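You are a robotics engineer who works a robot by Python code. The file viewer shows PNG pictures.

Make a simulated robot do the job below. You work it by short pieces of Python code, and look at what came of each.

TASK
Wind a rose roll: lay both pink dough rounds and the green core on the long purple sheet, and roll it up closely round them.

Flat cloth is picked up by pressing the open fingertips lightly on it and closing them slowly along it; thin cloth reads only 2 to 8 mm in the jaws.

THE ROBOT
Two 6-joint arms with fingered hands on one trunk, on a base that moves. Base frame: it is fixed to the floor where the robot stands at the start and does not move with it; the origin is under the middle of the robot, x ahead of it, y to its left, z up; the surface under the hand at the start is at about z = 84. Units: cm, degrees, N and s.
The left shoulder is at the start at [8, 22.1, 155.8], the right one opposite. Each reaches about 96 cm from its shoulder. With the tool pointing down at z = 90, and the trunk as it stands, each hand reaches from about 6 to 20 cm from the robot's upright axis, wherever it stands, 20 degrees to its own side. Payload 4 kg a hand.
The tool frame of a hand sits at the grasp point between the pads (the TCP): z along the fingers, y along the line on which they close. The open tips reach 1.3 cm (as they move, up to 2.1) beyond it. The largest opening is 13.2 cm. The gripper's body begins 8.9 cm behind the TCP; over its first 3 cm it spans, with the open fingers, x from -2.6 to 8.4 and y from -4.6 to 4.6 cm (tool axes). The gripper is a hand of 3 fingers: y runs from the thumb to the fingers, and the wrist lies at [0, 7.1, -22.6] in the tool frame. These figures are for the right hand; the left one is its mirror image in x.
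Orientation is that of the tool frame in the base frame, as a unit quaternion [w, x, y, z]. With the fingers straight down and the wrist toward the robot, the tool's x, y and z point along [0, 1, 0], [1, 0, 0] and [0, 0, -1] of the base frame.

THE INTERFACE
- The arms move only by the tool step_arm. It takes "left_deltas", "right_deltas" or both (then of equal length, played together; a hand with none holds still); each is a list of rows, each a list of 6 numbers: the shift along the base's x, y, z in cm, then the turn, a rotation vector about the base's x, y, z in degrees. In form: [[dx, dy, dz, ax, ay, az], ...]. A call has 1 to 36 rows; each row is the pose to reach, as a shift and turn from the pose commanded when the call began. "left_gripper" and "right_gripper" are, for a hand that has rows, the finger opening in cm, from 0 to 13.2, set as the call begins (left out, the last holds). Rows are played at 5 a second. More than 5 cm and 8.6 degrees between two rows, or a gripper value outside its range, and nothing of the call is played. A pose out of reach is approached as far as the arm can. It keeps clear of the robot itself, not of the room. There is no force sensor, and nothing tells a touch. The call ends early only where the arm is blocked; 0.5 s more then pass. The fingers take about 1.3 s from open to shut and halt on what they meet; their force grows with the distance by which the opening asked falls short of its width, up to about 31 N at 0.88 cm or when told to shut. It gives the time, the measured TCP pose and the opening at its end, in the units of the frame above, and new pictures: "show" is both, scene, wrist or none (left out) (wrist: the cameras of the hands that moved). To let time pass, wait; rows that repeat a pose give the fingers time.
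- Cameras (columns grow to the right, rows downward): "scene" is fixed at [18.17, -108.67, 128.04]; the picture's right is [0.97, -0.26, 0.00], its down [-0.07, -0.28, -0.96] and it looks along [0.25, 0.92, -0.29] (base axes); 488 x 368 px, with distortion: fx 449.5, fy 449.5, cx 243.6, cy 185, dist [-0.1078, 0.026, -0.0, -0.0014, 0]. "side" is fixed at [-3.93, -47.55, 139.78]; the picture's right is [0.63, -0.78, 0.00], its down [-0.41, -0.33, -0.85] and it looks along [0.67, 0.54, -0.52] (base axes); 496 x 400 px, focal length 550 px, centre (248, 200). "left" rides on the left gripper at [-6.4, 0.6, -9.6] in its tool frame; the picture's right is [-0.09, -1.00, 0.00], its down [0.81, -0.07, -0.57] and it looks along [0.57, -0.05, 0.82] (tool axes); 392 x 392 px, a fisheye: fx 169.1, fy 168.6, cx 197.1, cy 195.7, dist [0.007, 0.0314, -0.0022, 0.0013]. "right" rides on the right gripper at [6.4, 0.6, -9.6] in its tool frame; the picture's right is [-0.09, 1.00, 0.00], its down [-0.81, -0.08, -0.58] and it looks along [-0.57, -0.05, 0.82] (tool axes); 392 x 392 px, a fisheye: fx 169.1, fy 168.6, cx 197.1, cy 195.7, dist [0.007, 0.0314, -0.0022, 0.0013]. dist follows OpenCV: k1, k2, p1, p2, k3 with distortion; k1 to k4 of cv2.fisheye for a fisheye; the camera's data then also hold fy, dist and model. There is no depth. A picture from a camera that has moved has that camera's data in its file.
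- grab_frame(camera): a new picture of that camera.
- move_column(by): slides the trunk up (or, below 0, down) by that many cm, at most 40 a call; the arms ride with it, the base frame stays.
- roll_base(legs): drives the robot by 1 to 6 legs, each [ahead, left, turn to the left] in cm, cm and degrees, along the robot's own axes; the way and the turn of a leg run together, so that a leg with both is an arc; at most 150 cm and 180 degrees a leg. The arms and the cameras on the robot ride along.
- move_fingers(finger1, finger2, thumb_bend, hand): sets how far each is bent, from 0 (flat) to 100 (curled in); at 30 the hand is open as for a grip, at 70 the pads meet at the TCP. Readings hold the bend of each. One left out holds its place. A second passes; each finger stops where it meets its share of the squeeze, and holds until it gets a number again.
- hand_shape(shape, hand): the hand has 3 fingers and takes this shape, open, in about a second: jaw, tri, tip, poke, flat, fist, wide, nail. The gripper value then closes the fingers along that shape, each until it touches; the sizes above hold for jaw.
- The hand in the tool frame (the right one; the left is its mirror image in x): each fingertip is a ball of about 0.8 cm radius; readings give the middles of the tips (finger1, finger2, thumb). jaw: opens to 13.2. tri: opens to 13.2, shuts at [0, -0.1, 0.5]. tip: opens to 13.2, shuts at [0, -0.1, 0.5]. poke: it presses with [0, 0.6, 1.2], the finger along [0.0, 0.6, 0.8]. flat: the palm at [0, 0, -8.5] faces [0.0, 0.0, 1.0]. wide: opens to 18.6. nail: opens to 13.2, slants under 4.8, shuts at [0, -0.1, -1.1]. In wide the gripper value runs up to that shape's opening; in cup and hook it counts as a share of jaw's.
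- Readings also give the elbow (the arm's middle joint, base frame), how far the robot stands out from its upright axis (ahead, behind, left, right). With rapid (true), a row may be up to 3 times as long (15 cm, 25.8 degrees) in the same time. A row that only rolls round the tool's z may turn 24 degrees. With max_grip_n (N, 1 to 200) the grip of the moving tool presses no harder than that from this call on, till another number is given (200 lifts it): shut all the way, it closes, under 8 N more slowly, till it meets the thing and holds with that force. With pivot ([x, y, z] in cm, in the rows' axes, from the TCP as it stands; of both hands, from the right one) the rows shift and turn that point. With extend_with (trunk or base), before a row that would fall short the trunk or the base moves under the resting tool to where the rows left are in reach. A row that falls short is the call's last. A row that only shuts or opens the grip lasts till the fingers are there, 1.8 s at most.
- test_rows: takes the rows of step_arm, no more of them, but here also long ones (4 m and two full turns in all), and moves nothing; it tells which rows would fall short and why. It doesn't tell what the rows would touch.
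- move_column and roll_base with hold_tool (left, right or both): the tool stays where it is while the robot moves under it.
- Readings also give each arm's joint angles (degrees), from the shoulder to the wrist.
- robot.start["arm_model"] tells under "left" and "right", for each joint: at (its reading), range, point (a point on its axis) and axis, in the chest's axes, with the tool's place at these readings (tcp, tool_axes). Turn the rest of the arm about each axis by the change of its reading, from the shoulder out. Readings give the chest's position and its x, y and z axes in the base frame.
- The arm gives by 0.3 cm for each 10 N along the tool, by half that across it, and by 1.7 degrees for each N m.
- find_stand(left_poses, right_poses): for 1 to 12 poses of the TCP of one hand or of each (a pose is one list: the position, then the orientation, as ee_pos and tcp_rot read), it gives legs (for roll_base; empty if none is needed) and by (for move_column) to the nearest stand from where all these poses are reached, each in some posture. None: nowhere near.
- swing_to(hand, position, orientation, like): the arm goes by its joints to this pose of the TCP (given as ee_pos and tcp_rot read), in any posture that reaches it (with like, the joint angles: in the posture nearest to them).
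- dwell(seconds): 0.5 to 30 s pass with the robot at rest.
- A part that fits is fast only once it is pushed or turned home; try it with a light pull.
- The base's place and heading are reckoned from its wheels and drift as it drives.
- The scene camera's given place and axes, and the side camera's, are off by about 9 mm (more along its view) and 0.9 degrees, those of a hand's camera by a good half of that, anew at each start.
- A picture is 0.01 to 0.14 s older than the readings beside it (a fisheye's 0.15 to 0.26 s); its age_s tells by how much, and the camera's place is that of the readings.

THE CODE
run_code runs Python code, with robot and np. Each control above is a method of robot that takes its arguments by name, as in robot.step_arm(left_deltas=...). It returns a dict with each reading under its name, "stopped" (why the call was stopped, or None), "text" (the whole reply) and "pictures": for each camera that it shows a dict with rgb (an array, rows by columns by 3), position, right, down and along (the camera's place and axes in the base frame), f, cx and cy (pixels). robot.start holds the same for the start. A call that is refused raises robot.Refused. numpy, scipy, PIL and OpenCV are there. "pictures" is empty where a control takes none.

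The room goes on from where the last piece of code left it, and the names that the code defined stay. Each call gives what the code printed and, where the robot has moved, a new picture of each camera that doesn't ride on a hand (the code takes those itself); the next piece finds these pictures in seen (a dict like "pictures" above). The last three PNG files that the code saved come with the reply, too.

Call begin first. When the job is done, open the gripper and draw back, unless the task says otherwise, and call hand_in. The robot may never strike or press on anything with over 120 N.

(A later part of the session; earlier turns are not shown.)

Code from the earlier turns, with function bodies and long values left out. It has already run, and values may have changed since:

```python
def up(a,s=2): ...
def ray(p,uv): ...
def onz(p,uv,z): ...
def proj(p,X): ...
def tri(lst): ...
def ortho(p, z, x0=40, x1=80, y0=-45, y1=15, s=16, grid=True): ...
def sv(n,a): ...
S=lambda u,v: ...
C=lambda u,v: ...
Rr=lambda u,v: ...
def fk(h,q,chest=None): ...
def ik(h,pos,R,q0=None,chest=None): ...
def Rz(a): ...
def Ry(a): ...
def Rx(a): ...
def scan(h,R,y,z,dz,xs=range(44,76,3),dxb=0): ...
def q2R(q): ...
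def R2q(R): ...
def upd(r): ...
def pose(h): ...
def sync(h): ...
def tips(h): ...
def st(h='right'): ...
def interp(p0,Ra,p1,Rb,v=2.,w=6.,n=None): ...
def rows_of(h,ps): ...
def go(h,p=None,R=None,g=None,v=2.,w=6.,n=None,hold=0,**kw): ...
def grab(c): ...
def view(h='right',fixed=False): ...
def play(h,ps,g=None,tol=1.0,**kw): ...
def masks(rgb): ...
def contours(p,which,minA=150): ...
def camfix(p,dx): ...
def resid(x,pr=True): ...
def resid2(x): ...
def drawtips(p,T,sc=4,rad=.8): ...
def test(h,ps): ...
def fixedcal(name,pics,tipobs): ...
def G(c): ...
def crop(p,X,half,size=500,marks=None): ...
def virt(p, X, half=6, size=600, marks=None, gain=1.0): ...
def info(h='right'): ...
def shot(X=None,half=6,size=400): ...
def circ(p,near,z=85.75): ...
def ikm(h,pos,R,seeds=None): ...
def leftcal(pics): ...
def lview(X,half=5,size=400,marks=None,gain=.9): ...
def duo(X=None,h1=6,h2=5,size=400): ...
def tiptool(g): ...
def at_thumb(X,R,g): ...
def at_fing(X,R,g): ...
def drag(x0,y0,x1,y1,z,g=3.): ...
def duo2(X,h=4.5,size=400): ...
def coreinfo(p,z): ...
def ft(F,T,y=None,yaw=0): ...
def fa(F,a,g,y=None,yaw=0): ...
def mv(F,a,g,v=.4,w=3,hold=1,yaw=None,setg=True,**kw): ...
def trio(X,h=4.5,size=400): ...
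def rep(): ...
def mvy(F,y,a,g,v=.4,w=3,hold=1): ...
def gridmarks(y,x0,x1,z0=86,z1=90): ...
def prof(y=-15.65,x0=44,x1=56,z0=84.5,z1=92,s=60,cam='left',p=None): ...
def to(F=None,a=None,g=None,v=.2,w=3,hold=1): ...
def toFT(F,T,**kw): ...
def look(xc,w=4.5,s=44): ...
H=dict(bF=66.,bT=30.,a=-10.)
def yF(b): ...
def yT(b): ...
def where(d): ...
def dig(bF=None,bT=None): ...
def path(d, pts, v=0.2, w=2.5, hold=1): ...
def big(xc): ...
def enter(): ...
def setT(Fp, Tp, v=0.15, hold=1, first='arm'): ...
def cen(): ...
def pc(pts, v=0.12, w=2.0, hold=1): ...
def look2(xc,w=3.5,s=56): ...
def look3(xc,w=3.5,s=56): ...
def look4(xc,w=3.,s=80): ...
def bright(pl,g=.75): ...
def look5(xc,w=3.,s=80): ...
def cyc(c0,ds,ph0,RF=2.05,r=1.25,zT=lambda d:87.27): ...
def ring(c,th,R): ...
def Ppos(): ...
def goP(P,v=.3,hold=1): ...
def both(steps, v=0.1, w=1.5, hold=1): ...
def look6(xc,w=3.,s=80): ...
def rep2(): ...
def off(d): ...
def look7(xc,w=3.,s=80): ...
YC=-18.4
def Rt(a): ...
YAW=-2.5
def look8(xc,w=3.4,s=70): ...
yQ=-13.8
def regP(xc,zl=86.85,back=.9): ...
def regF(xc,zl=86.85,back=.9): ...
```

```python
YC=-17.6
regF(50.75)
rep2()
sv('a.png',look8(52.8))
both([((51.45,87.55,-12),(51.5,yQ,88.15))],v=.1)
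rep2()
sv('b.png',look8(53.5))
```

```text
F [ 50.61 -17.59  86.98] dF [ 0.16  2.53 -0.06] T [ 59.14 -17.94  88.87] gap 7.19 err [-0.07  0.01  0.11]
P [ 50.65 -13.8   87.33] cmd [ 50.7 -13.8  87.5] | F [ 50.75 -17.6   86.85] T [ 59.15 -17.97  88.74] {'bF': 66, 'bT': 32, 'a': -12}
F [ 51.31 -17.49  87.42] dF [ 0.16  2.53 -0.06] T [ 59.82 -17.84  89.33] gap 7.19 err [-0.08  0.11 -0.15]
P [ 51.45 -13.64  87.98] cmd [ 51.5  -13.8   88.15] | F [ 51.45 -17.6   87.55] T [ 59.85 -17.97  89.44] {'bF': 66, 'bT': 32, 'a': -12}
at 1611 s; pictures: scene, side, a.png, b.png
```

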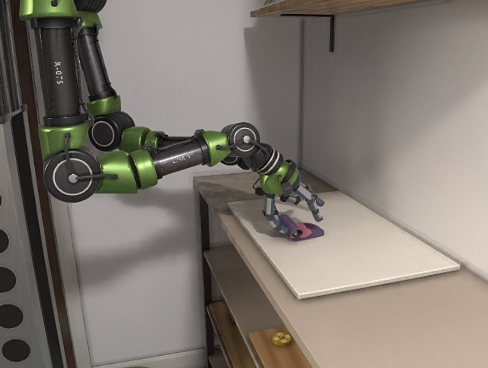

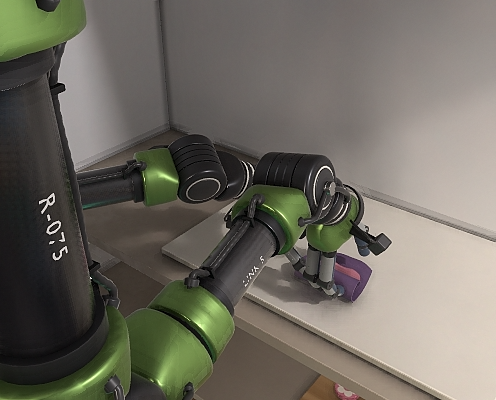

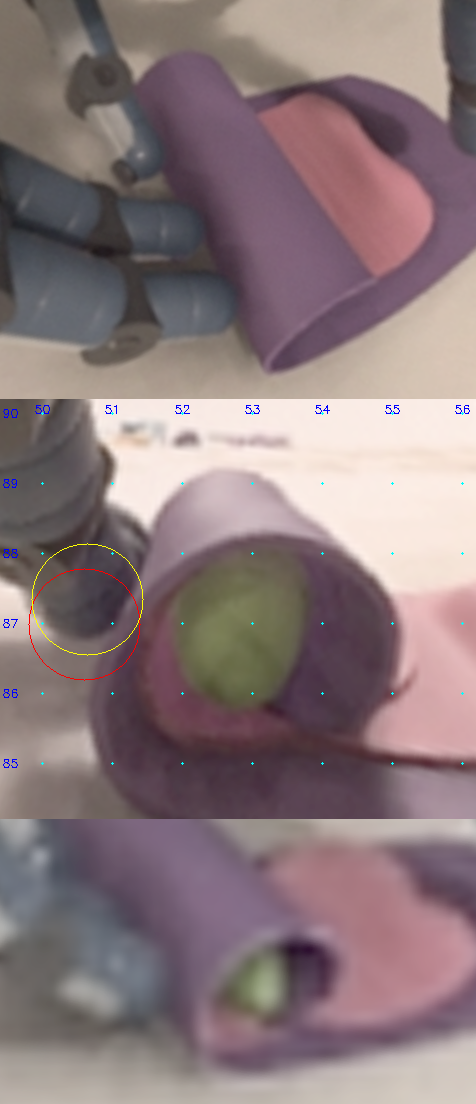

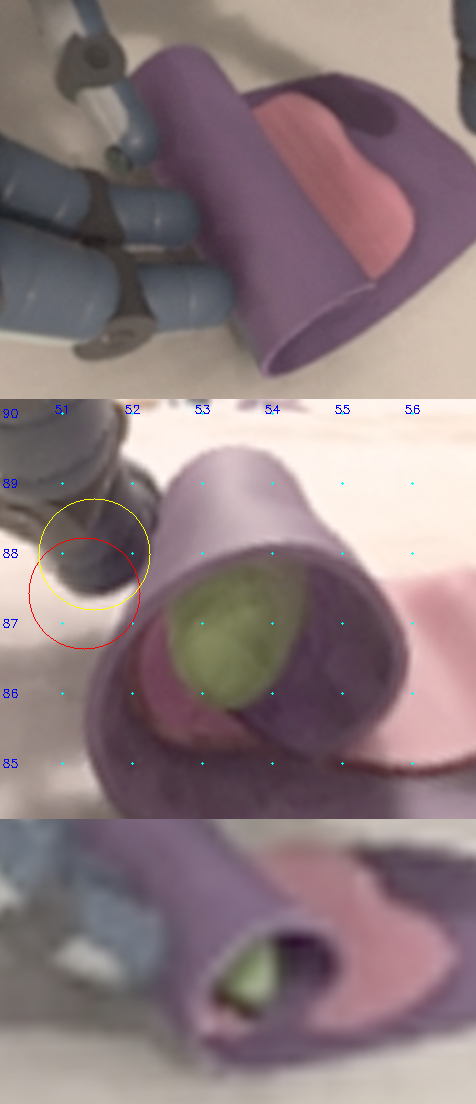

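```python
regP(51.5)
both([((52.2,88.2,-12),(52.1,yQ,87.55))],v=.1)
rep2()
sv('a.png',look8(54.2))
regF(52.1)
rep2()
sv('b.png',look8(54.2))
```

```text
F [ 52.13 -17.67  88.11] dF [ 0.16  2.53 -0.06] T [ 60.64 -18.02  90.02] gap 7.19 err [-0.01 -0.07 -0.11]
P [ 52.02 -13.73  87.35] cmd [ 52.1  -13.8   87.55] | F [ 52.2 -17.6  88.2] T [ 60.6  -17.97  90.09] {'bF': 66, 'bT': 32, 'a': -12}
F [ 52.08 -17.64  86.72] dF [ 0.16  2.53 -0.06] T [ 60.59 -17.99  88.63] gap 7.19 err [ 0.04 -0.04 -0.15]
P [ 52.04 -13.72  87.36] cmd [ 52.1  -13.8   87.55] | F [ 52.1  -17.6   86.85] T [ 60.5  -17.97  88.74] {'bF': 66, 'bT': 32, 'a': -12}
at 1621 s; pictures: scene, side, a.png, b.png
```

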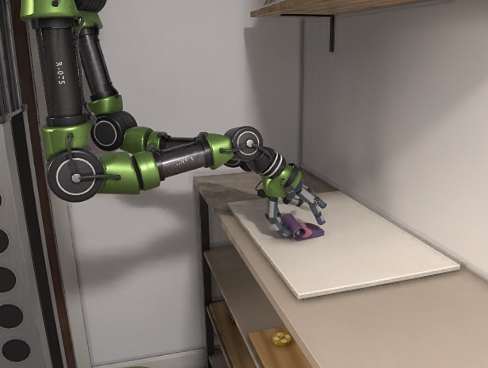

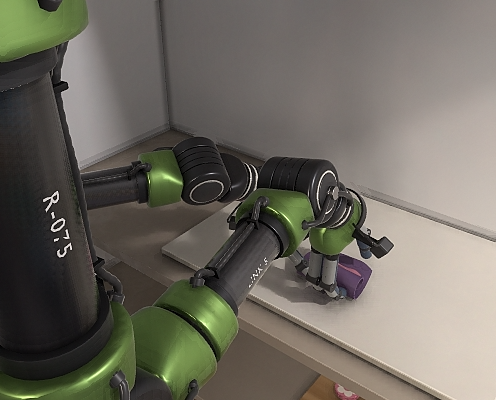

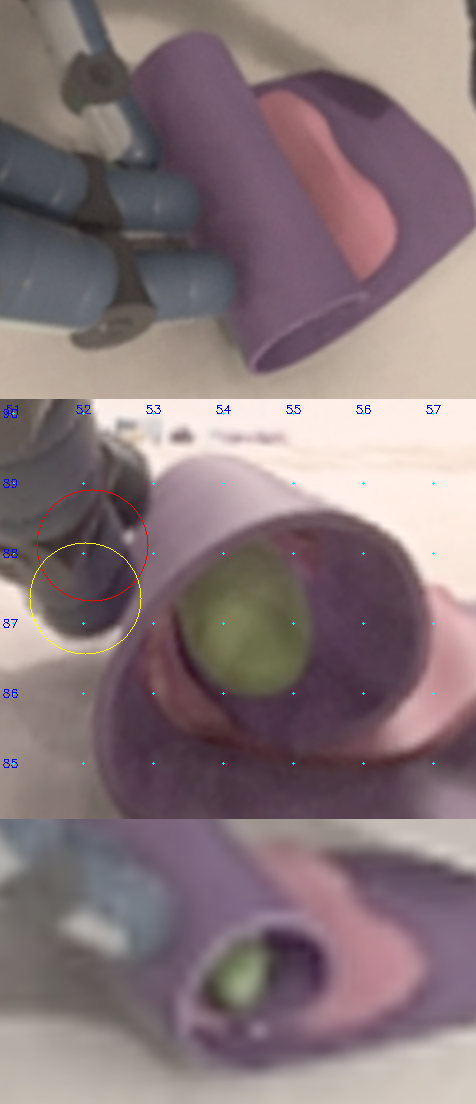

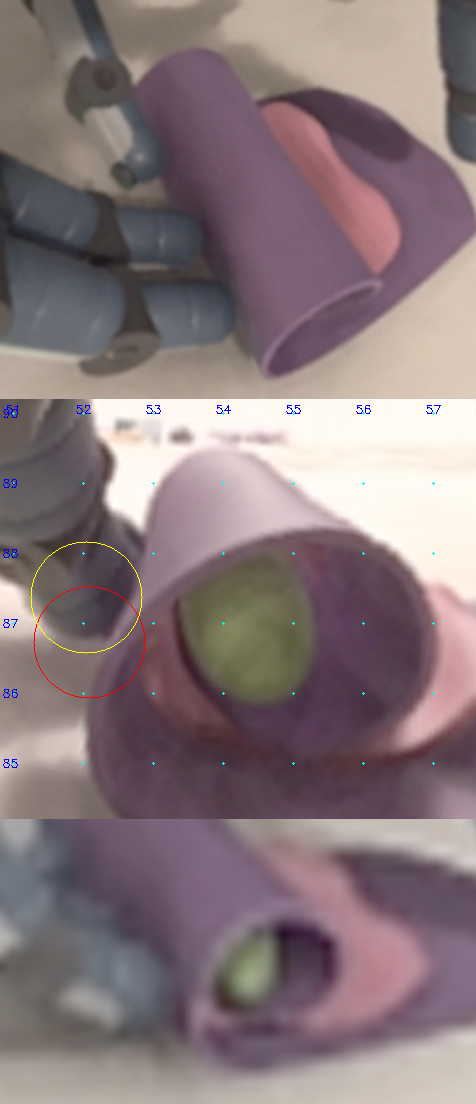

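```python
pr=bright(G('right'));pl=bright(G('left'));ps=G('scene')
print(pr['position'],pl['position'])
a=ortho(pr,87.6,48,66,-25,-7,s=36)
b=ortho(pr,85.8,48,66,-25,-7,s=36)
sv('a.png',np.hstack([a,b]))
c=prof(y=-11.0,x0=50,x1=64,z0=84.5,z1=91,s=70,p=pl)
d=prof(y=-20.4,x0=50,x1=64,z0=84.5,z1=91,s=70,p=ps)
sv('b.png',np.vstack([c,d]))
```

```text
[ 50.59 -23.76  96.78] [53.15 -1.2  90.88]
at 1621 s; pictures: a.png, b.png
```

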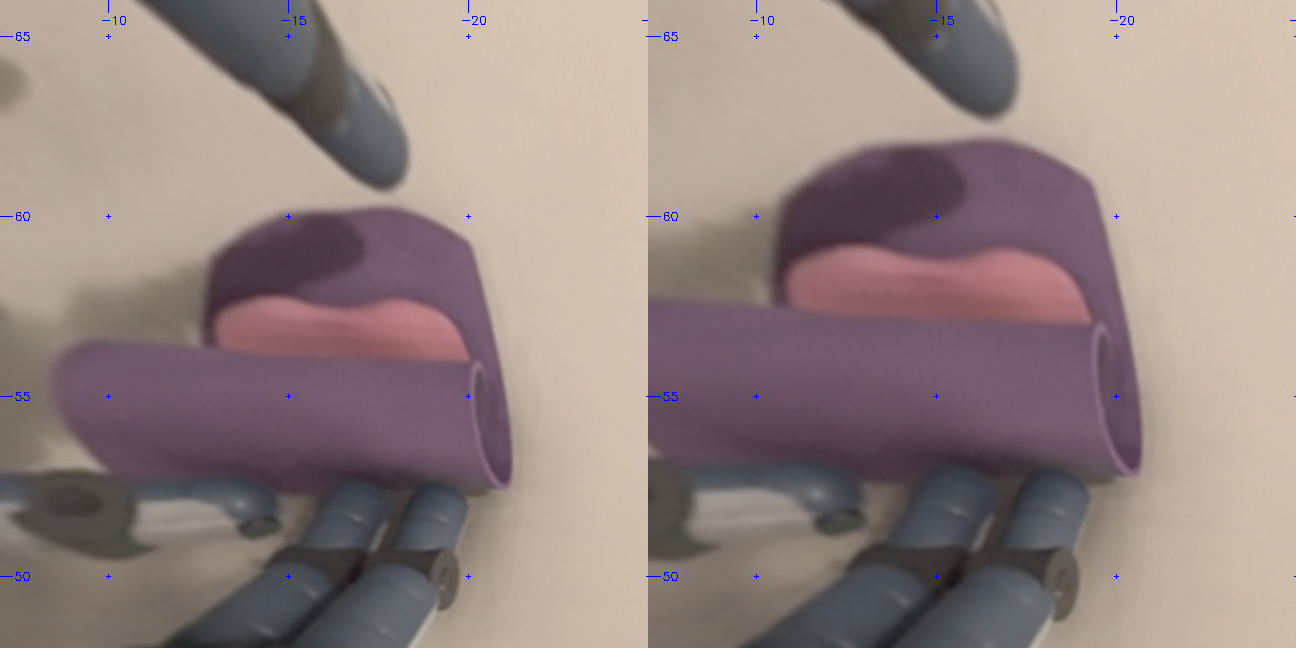

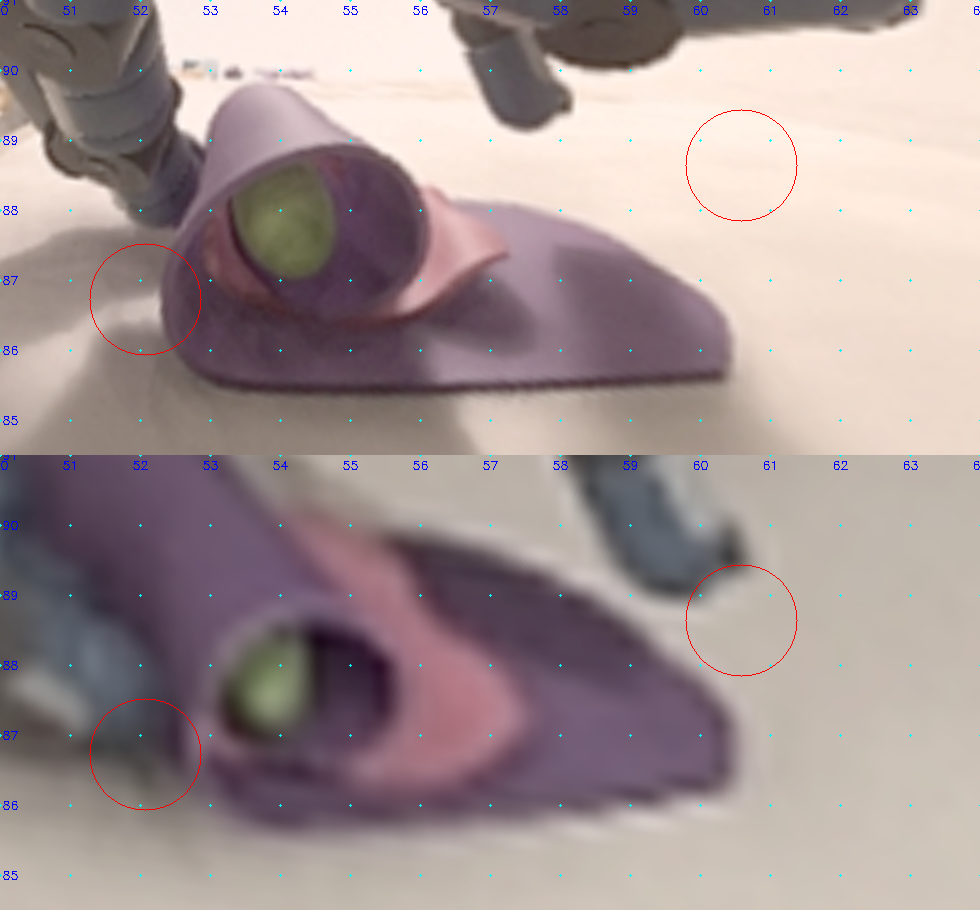

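```python
print(tips('left').round(2))
path('F',[(51.6,86.9,-12),(51.2,87.6,-12)],v=.3)
setT((51.2,87.6),(58.0,88.3),v=.3)
rep2()
def look9(xc=56.5,w=5.5,s=56):
    robot.dwell(seconds=.5)
    a=prof(y=-13.,x0=xc-w,x1=xc+w,z0=84.2,z1=90.6,s=s,p=bright(G('left')))
    n=a.shape[1]
    b=shot(np.array([xc,-16,87.]),7.5,n)[int(n*.15):int(n*.85)]
    c=virt(G('scene'),(xc,-19,87.3),6,n,gain=1.5)['rgb'][int(n*.28):int(n*.72)]
    return np.vstack([b,a,c])
sv('a.png',look9())
```

```text
[[ 52.04 -13.72  87.36]
 [ 59.83  -8.82  91.19]
 [ 65.79  -7.31  88.5 ]]
F [ 51.21 -17.61  87.62] dF [ 0.15  2.53 -0.05] T [ 58.2  -17.93  88.33] gap 5.59 err [ 0.08 -0.01 -0.  ]
P [ 52.03 -13.72  87.36] cmd [ 52.1  -13.8   87.55] | F [ 51.2 -17.6  87.6] T [ 57.99 -17.9   88.3 ] {'bF': 66, 'bT': 42.90000000000018, 'a': np.float64(-5.038918333990269)}
at 1626 s; pictures: scene, side, a.png
```

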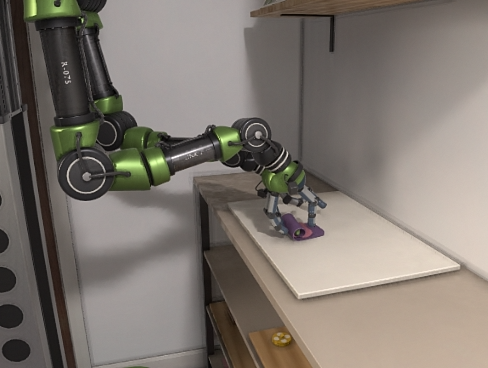

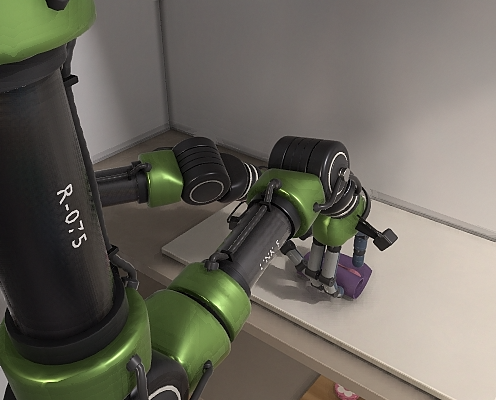

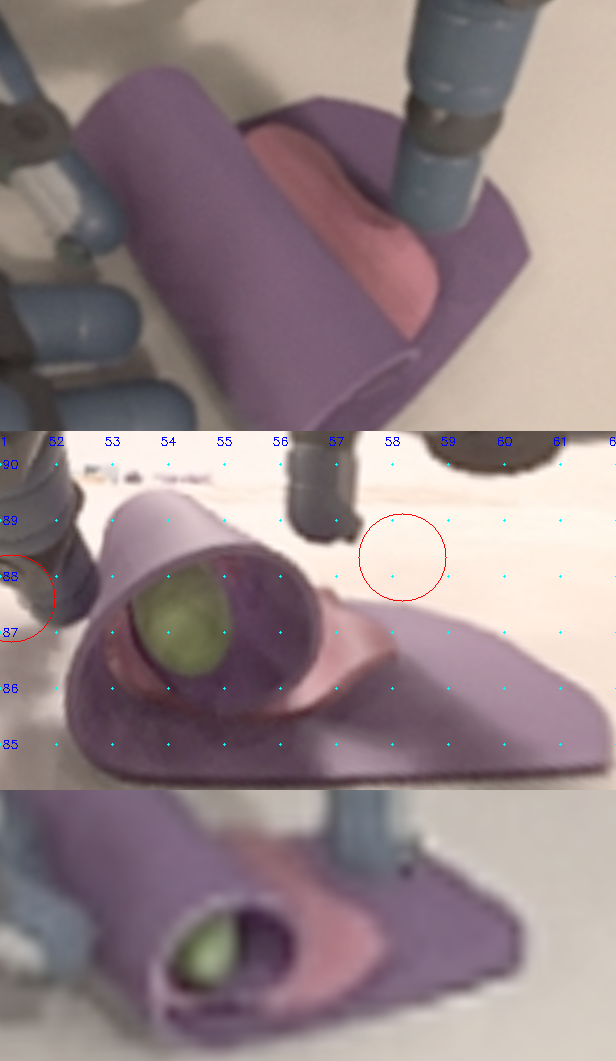

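```python
aa=H['a']
path('T',[(57.6,88.0,aa,-17.6),(57.6,87.1,aa,-17.6)],v=.15,hold=2)
rep2()
sv('a.png',look9())
path('T',[(57.6,88.6,aa,-17.6)],v=.25,hold=1)
sv('b.png',look9())
```

```text
F [ 50.76 -17.24  86.36] dF [ 0.15  2.53 -0.05] T [ 57.75 -17.56  87.07] gap 5.58 err [ 0.02  0.06 -0.06]
P [ 52.04 -13.72  87.36] cmd [ 52.1  -13.8   87.55] | F [ 50.81 -17.3   86.4 ] T [ 57.6 -17.6  87.1] {'bF': 66, 'bT': 42.90000000000018, 'a': np.float64(-5.038918333990269)}
at 1631 s; pictures: scene, side, a.png, b.png
```

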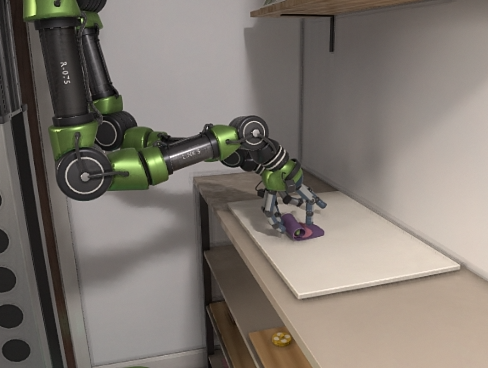

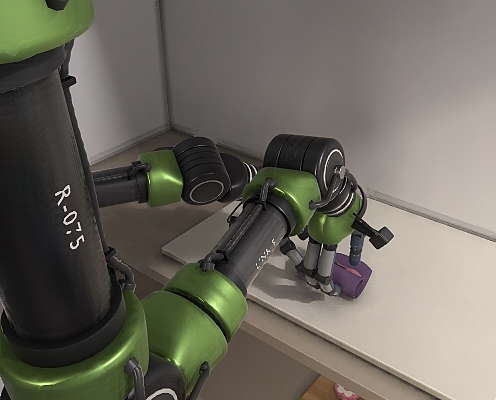

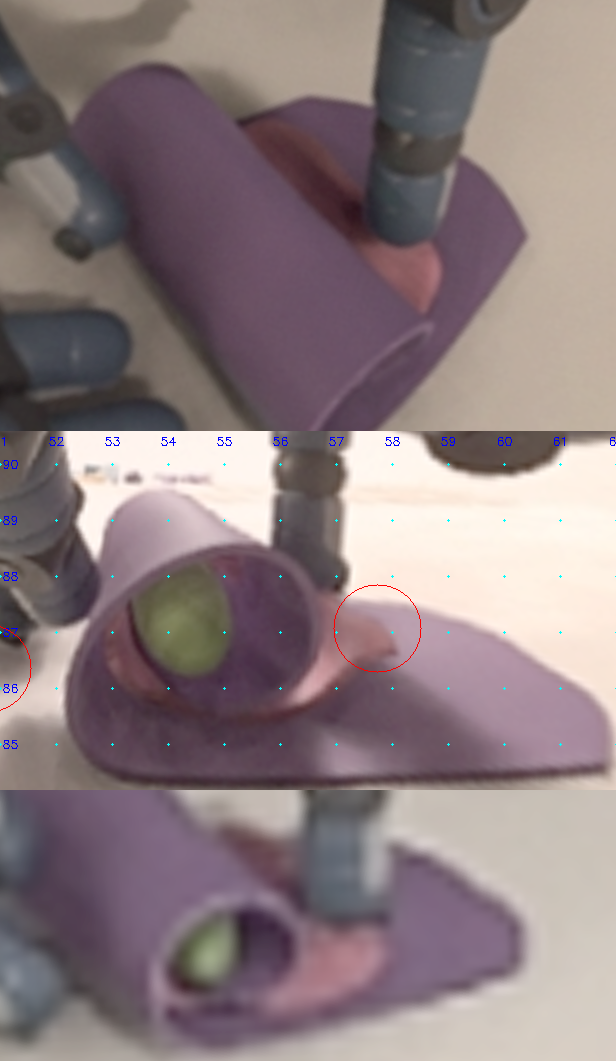

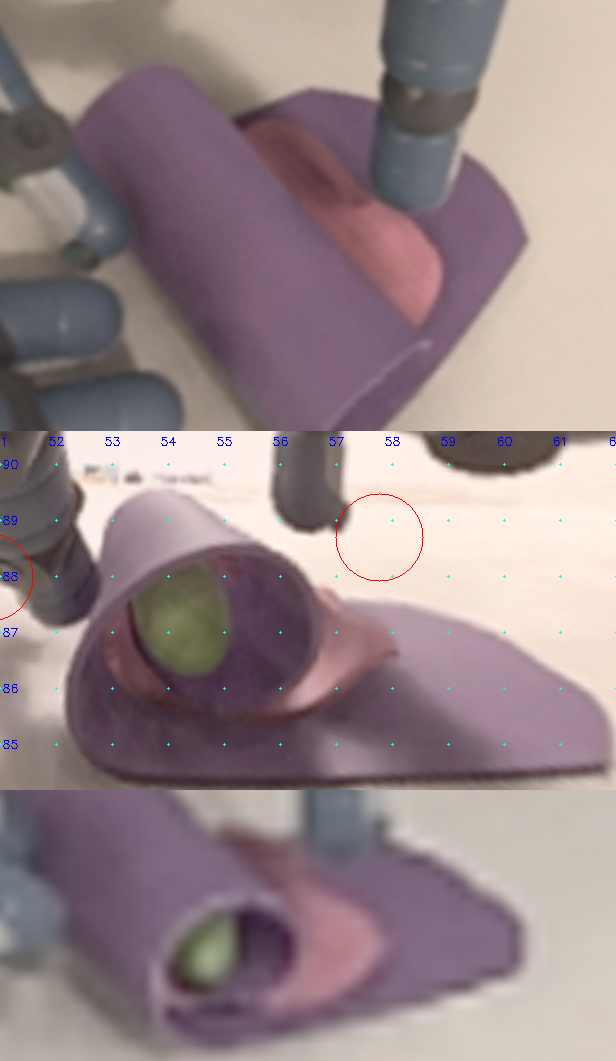

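```python
dig(bT=32)
path('F',[(51.0,87.6,-12),(51.2,86.9,-12)],v=.3,hold=0)
path('F',[(52.1,86.9,-12)],v=.2)
both([((52.75,87.6,-12),(52.85,yQ,88.25))],v=.1)
rep2()
sv('a.png',look9())
regP(52.85,zl=86.9)
both([((53.5,88.35,-12),(53.45,yQ,87.65))],v=.1)
rep2()
sv('b.png',look9())
```

```text
F [ 52.62 -17.58  87.68] dF [ 0.16  2.53 -0.06] T [ 61.05 -17.95  89.59] gap 7.2 err [-0.07  0.02  0.07]
P [ 52.93 -13.63  88.08] cmd [ 52.85 -13.8   88.25] | F [ 52.75 -17.6   87.6 ] T [ 61.15 -17.97  89.49] {'bF': 66, 'bT': 32, 'a': -12}
F [ 53.49 -17.54  88.34] dF [ 0.16  2.53 -0.06] T [ 61.92 -17.91  90.25] gap 7.2 err [ 0.05  0.06 -0.02]
P [ 53.4  -13.64  87.35] cmd [ 53.45 -13.8   87.65] | F [ 53.5  -17.6   88.35] T [ 61.9  -17.97  90.24] {'bF': 66, 'bT': 32, 'a': -12}
at 1645 s; pictures: scene, side, a.png, b.png
```

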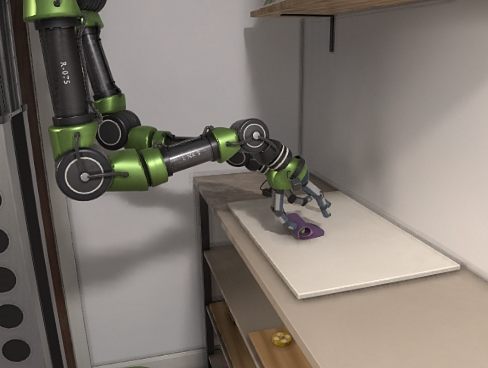

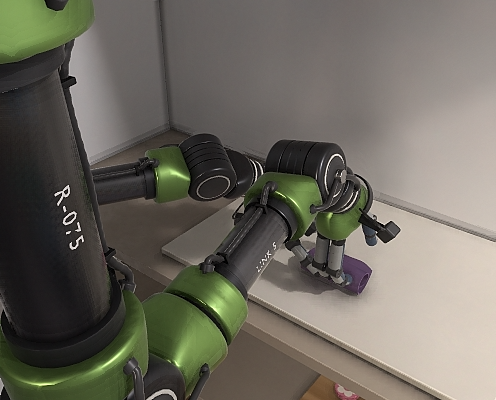

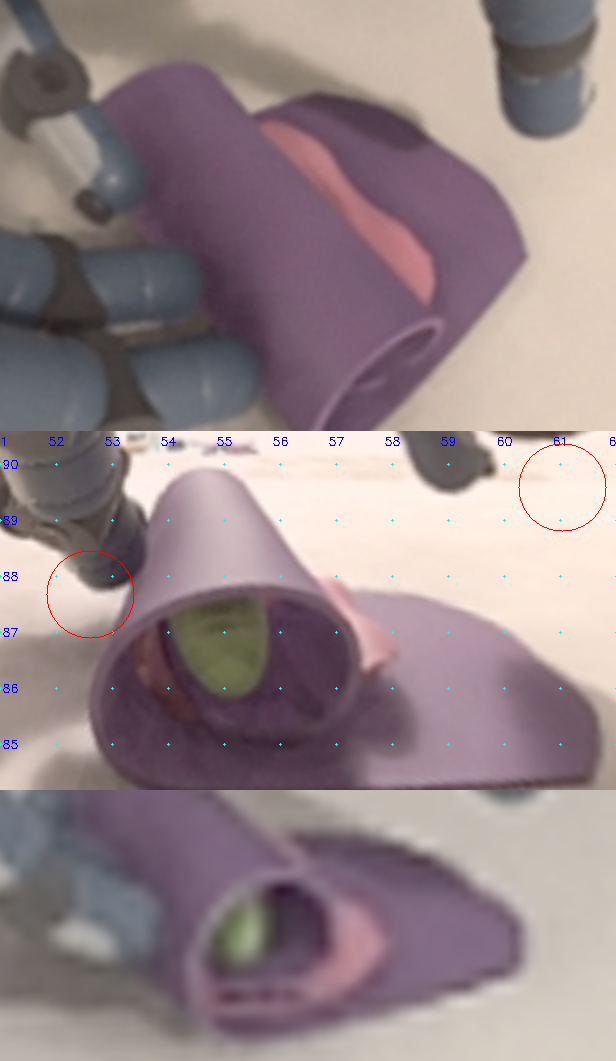

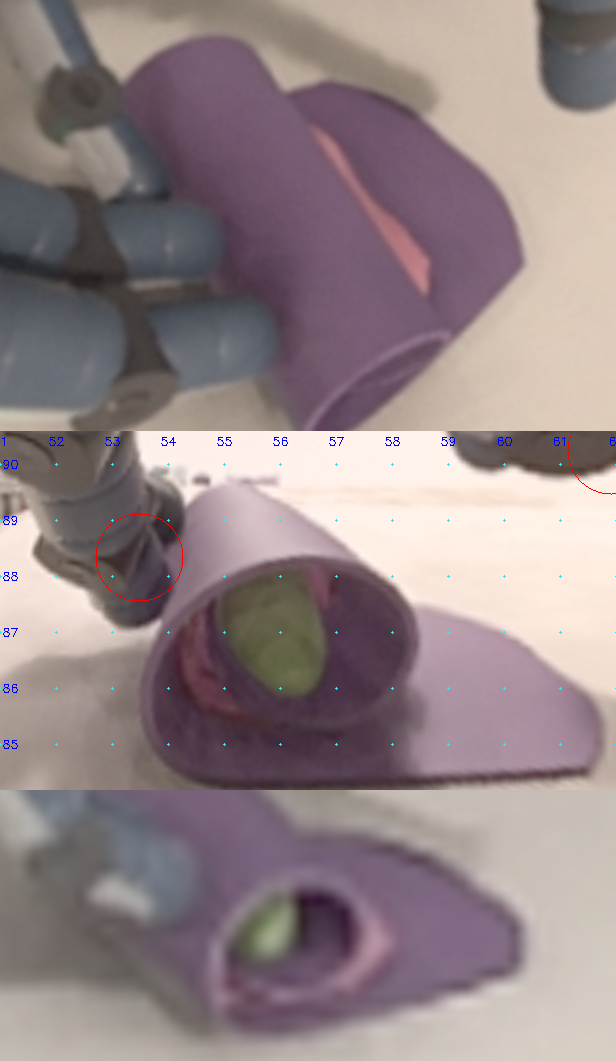

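```python
regF(53.45,zl=86.9)
both([((54.1,87.65,-12),(54.2,yQ,88.4))],v=.1)
rep2()
sv('a.png',look9(57.5))
regP(54.2,zl=86.9)
both([((54.85,88.4,-12),(54.8,yQ,87.65))],v=.1)
rep2()
sv('b.png',look9(57.5))
```

```text
F [ 53.92 -17.74  87.7 ] dF [ 0.16  2.53 -0.06] T [ 62.35 -18.11  89.61] gap 7.21 err [-0.12 -0.14  0.04]
P [ 54.03 -13.59  88.16] cmd [ 54.2 -13.8  88.4] | F [ 54.1  -17.6   87.65] T [ 62.5  -17.97  89.54] {'bF': 66, 'bT': 32, 'a': -12}
F [ 54.91 -17.65  88.36] dF [ 0.16  2.53 -0.06] T [ 63.34 -18.02  90.27] gap 7.2 err [ 0.12 -0.05 -0.05]
P [ 54.81 -13.76  87.45] cmd [ 54.8  -13.8   87.65] | F [ 54.85 -17.6   88.4 ] T [ 63.25 -17.97  90.29] {'bF': 66, 'bT': 32, 'a': -12}
at 1658 s; pictures: scene, side, a.png, b.png
```

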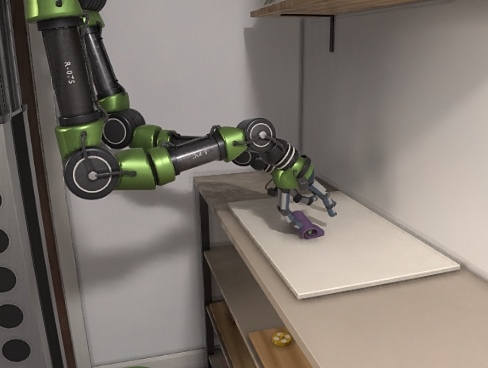

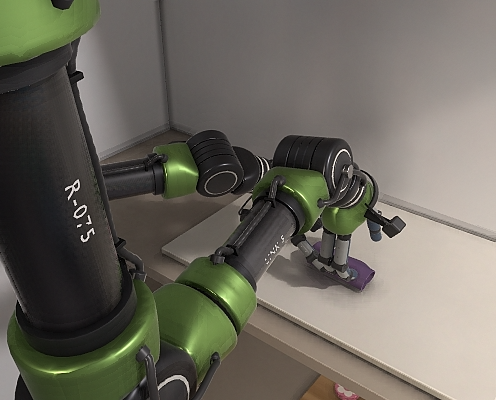

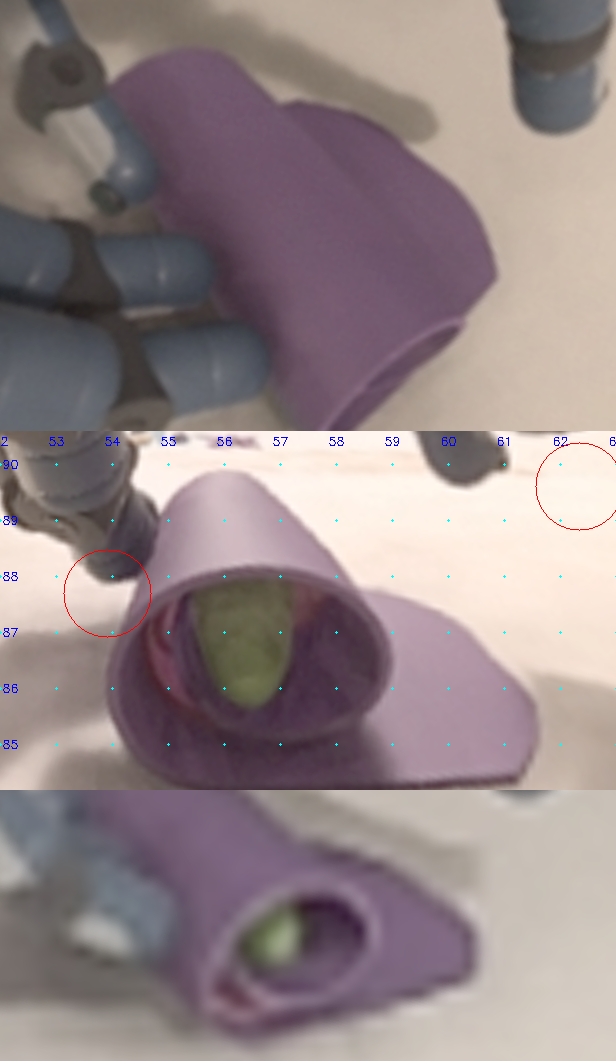

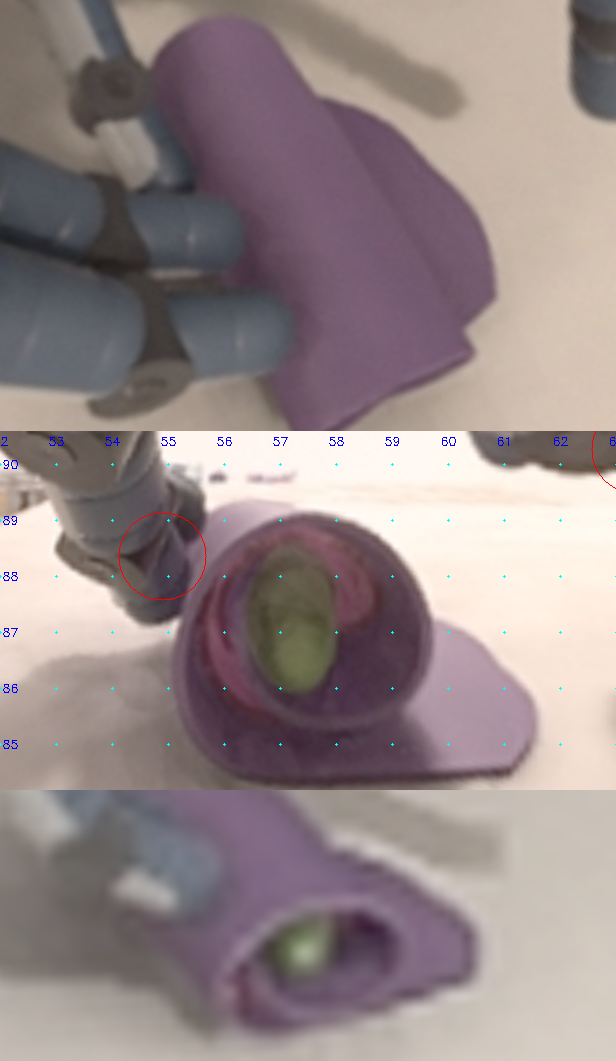

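```python
regF(54.75,zl=86.8)
sv('c.png',look9(58.5))
both([((55.35,87.55,-12),(55.45,yQ,88.35))],v=.1)
rep2()
sv('a.png',look9(58.5))
regP(55.5,zl=86.9)
both([((56.0,88.25,-12),(56.1,yQ,87.65))],v=.1)
rep2()
sv('b.png',look9(58.5))
```

```text
F [ 55.36 -17.5   87.49] dF [ 0.16  2.53 -0.06] T [ 63.79 -17.87  89.4 ] gap 7.25 err [ 0.07  0.1  -0.07]
P [ 55.58 -13.81  88.07] cmd [ 55.45 -13.8   88.35] | F [ 55.35 -17.6   87.55] T [ 63.75 -17.97  89.44] {'bF': 66, 'bT': 32, 'a': -12}
F [ 55.94 -17.56  88.25] dF [ 0.16  2.53 -0.06] T [ 64.37 -17.93  90.16] gap 7.25 err [ 0.    0.04 -0.01]
P [ 55.95 -13.81  87.4 ] cmd [ 56.1  -13.8   87.65] | F [ 56.   -17.6   88.25] T [ 64.4  -17.97  90.14] {'bF': 66, 'bT': 32, 'a': -12}
at 1672 s; pictures: scene, side, c.png, a.png, b.png
```

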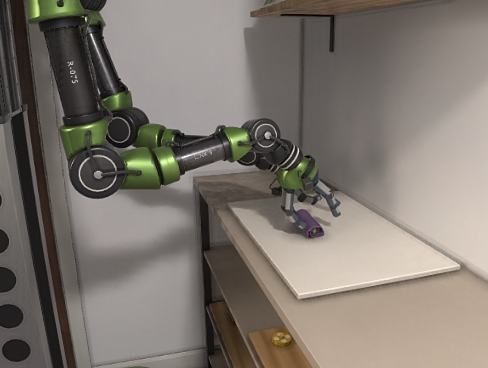

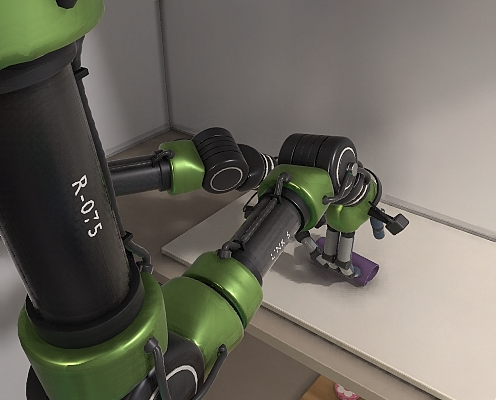

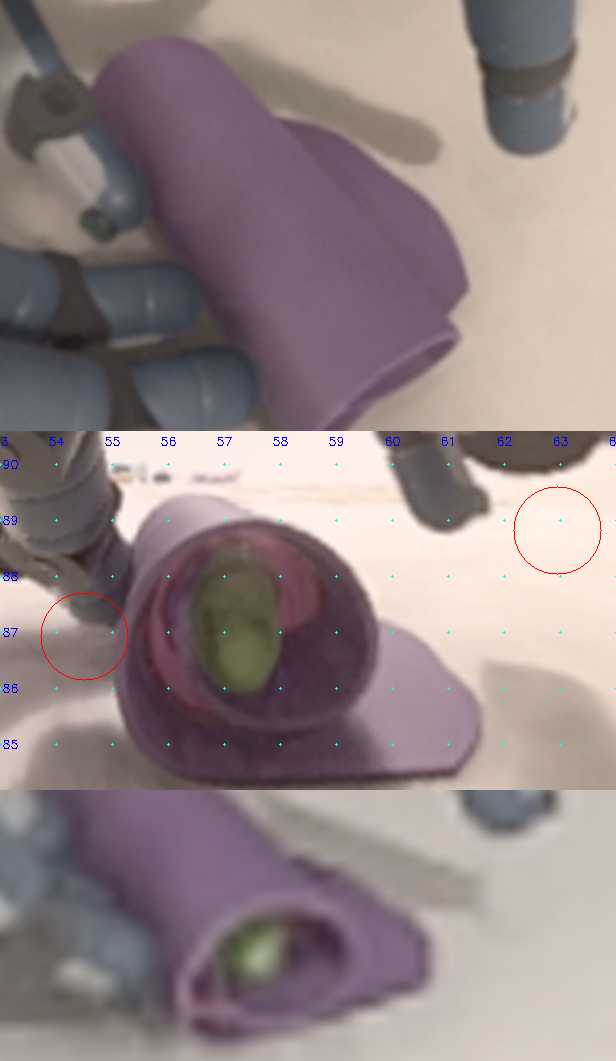

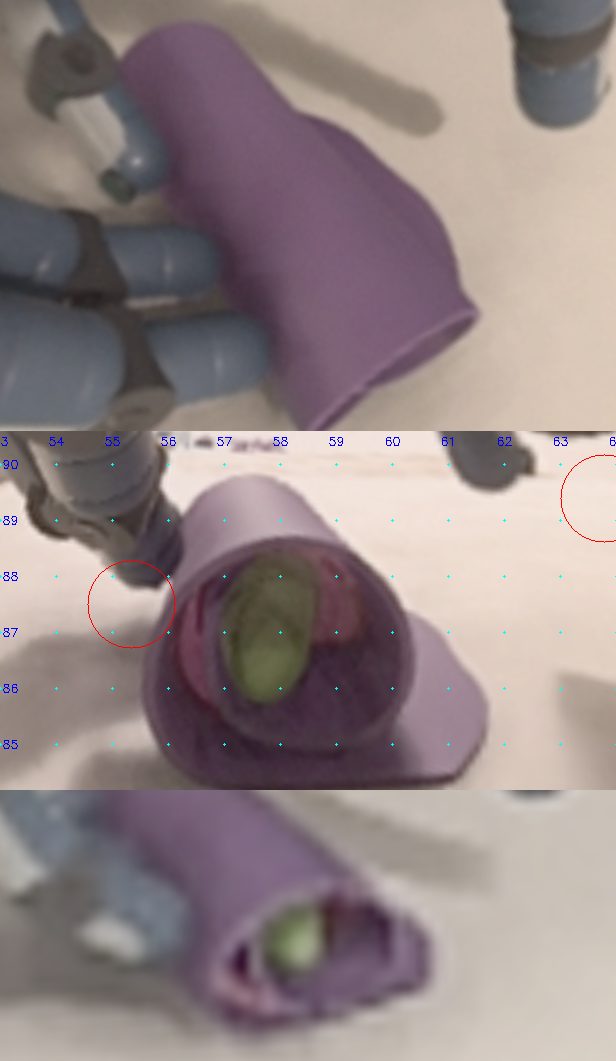

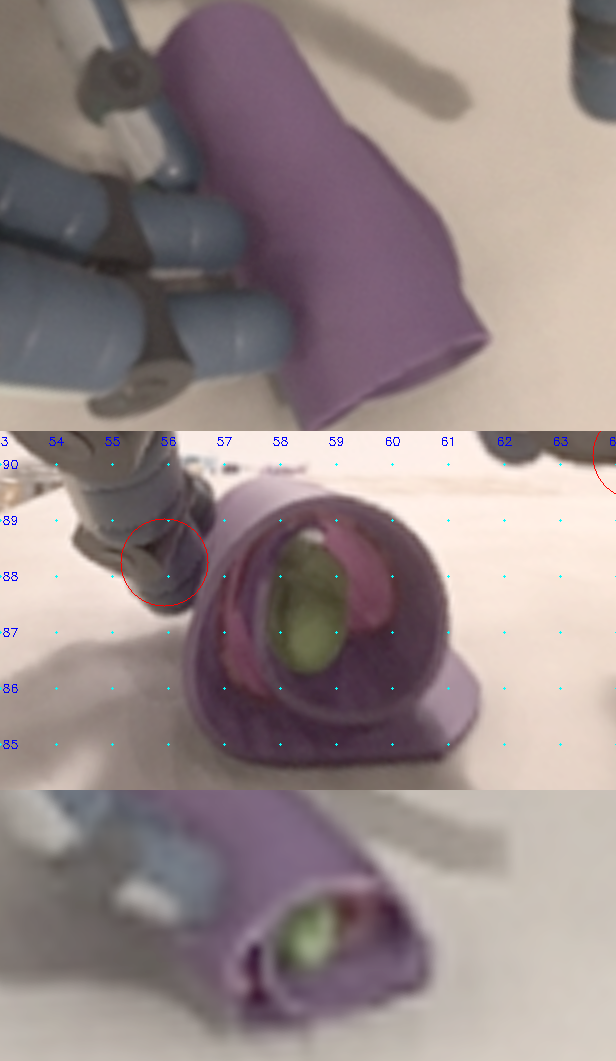

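```python
regF(56.0,zl=86.8)
both([((56.6,87.55,-12),(56.8,yQ,88.35))],v=.1)
rep2()
sv('a.png',look9(59.5))
regP(56.8,zl=86.9)
both([((57.25,88.25,-12),(57.45,yQ,87.65))],v=.1)
rep2()
sv('b.png',look9(60))
```

```text
F [ 56.38 -17.49  87.44] dF [ 0.16  2.53 -0.06] T [ 64.81 -17.86  89.35] gap 7.25 err [-0.16  0.11 -0.12]
P [ 56.66 -13.71  88.09] cmd [ 56.8  -13.8   88.35] | F [ 56.6  -17.6   87.55] T [ 65.   -17.97  89.44] {'bF': 66, 'bT': 32, 'a': -12}
F [ 57.16 -17.68  88.22] dF [ 0.16  2.53 -0.06] T [ 65.59 -18.05  90.13] gap 7.25 err [-0.03 -0.08 -0.04]
P [ 57.31 -13.77  87.48] cmd [ 57.45 -13.8   87.65] | F [ 57.25 -17.6   88.25] T [ 65.65 -17.97  90.14] {'bF': 66, 'bT': 32, 'a': -12}
at 1685 s; pictures: scene, side, a.png, b.png
```

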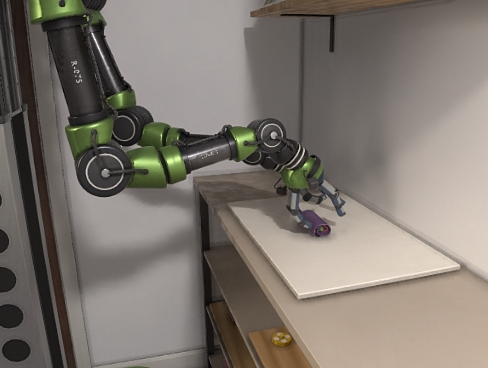

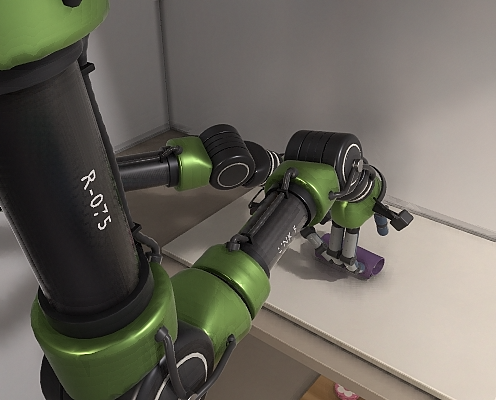

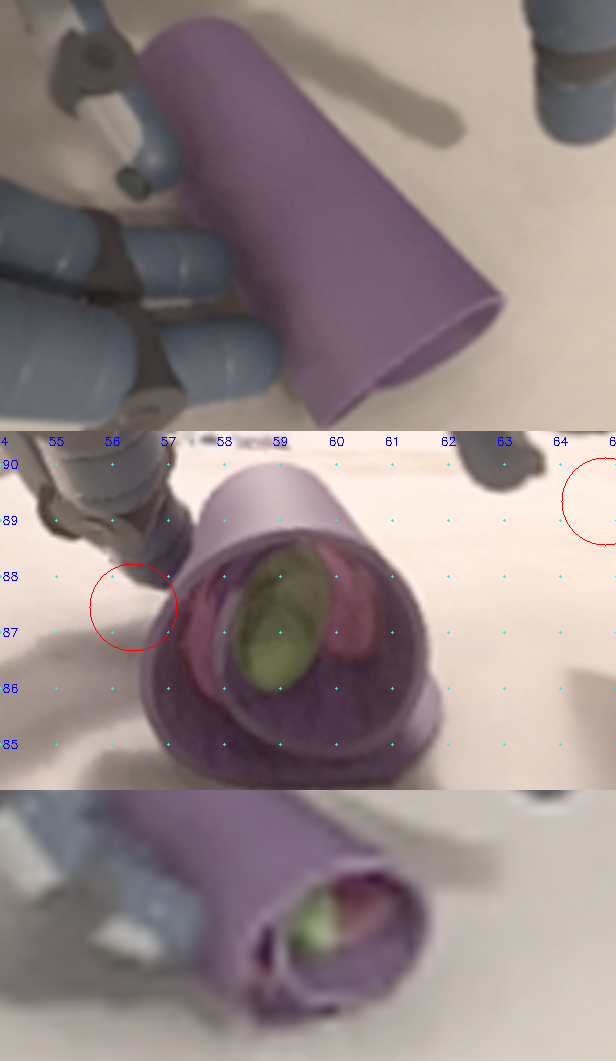

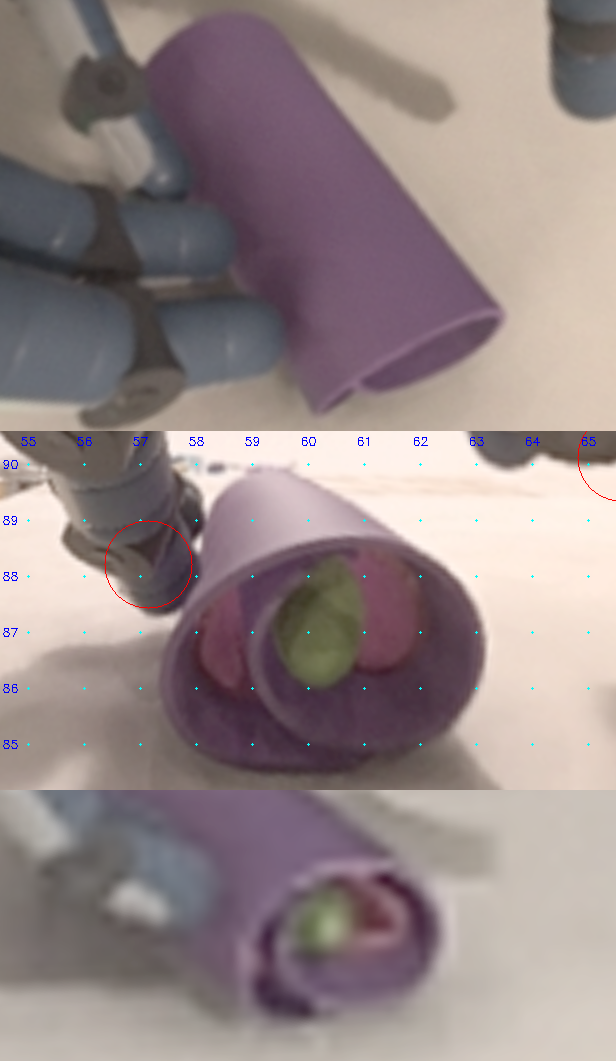

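```python
regF(57.3,zl=86.8)
both([((57.9,87.55,-12),(58.1,yQ,88.35))],v=.1)
rep2()
sv('a.png',look9(60.5))
def meas(xc=60.5):
    pr=bright(G('right'));pl=bright(G('left'));ps=G('scene')
    a=ortho(pr,87.6,xc-6,xc+6,-24,-7,s=42)
    c=prof(y=-11.0,x0=xc-5.1,x1=xc+5.1,z0=84.8,z1=91,s=70,p=pl)
    d=prof(y=-20.4,x0=xc-5.1,x1=xc+5.1,z0=84.8,z1=91,s=70,p=ps)
    n=min(a.shape[1],c.shape[1],d.shape[1])
    return np.vstack([a[:,:n],c[:,:n],d[:,:n]])
sv('b.png',meas())
```

```text
F [ 57.8  -17.65  87.49] dF [ 0.16  2.53 -0.06] T [ 66.25 -18.02  89.37] gap 7.25 err [-0.03 -0.05 -0.08]
P [ 57.88 -13.68  88.18] cmd [ 58.1  -13.8   88.35] | F [ 57.9  -17.6   87.55] T [ 66.3  -17.97  89.44] {'bF': 66, 'bT': 32, 'a': -12}
at 1691 s; pictures: scene, side, a.png, b.png
```

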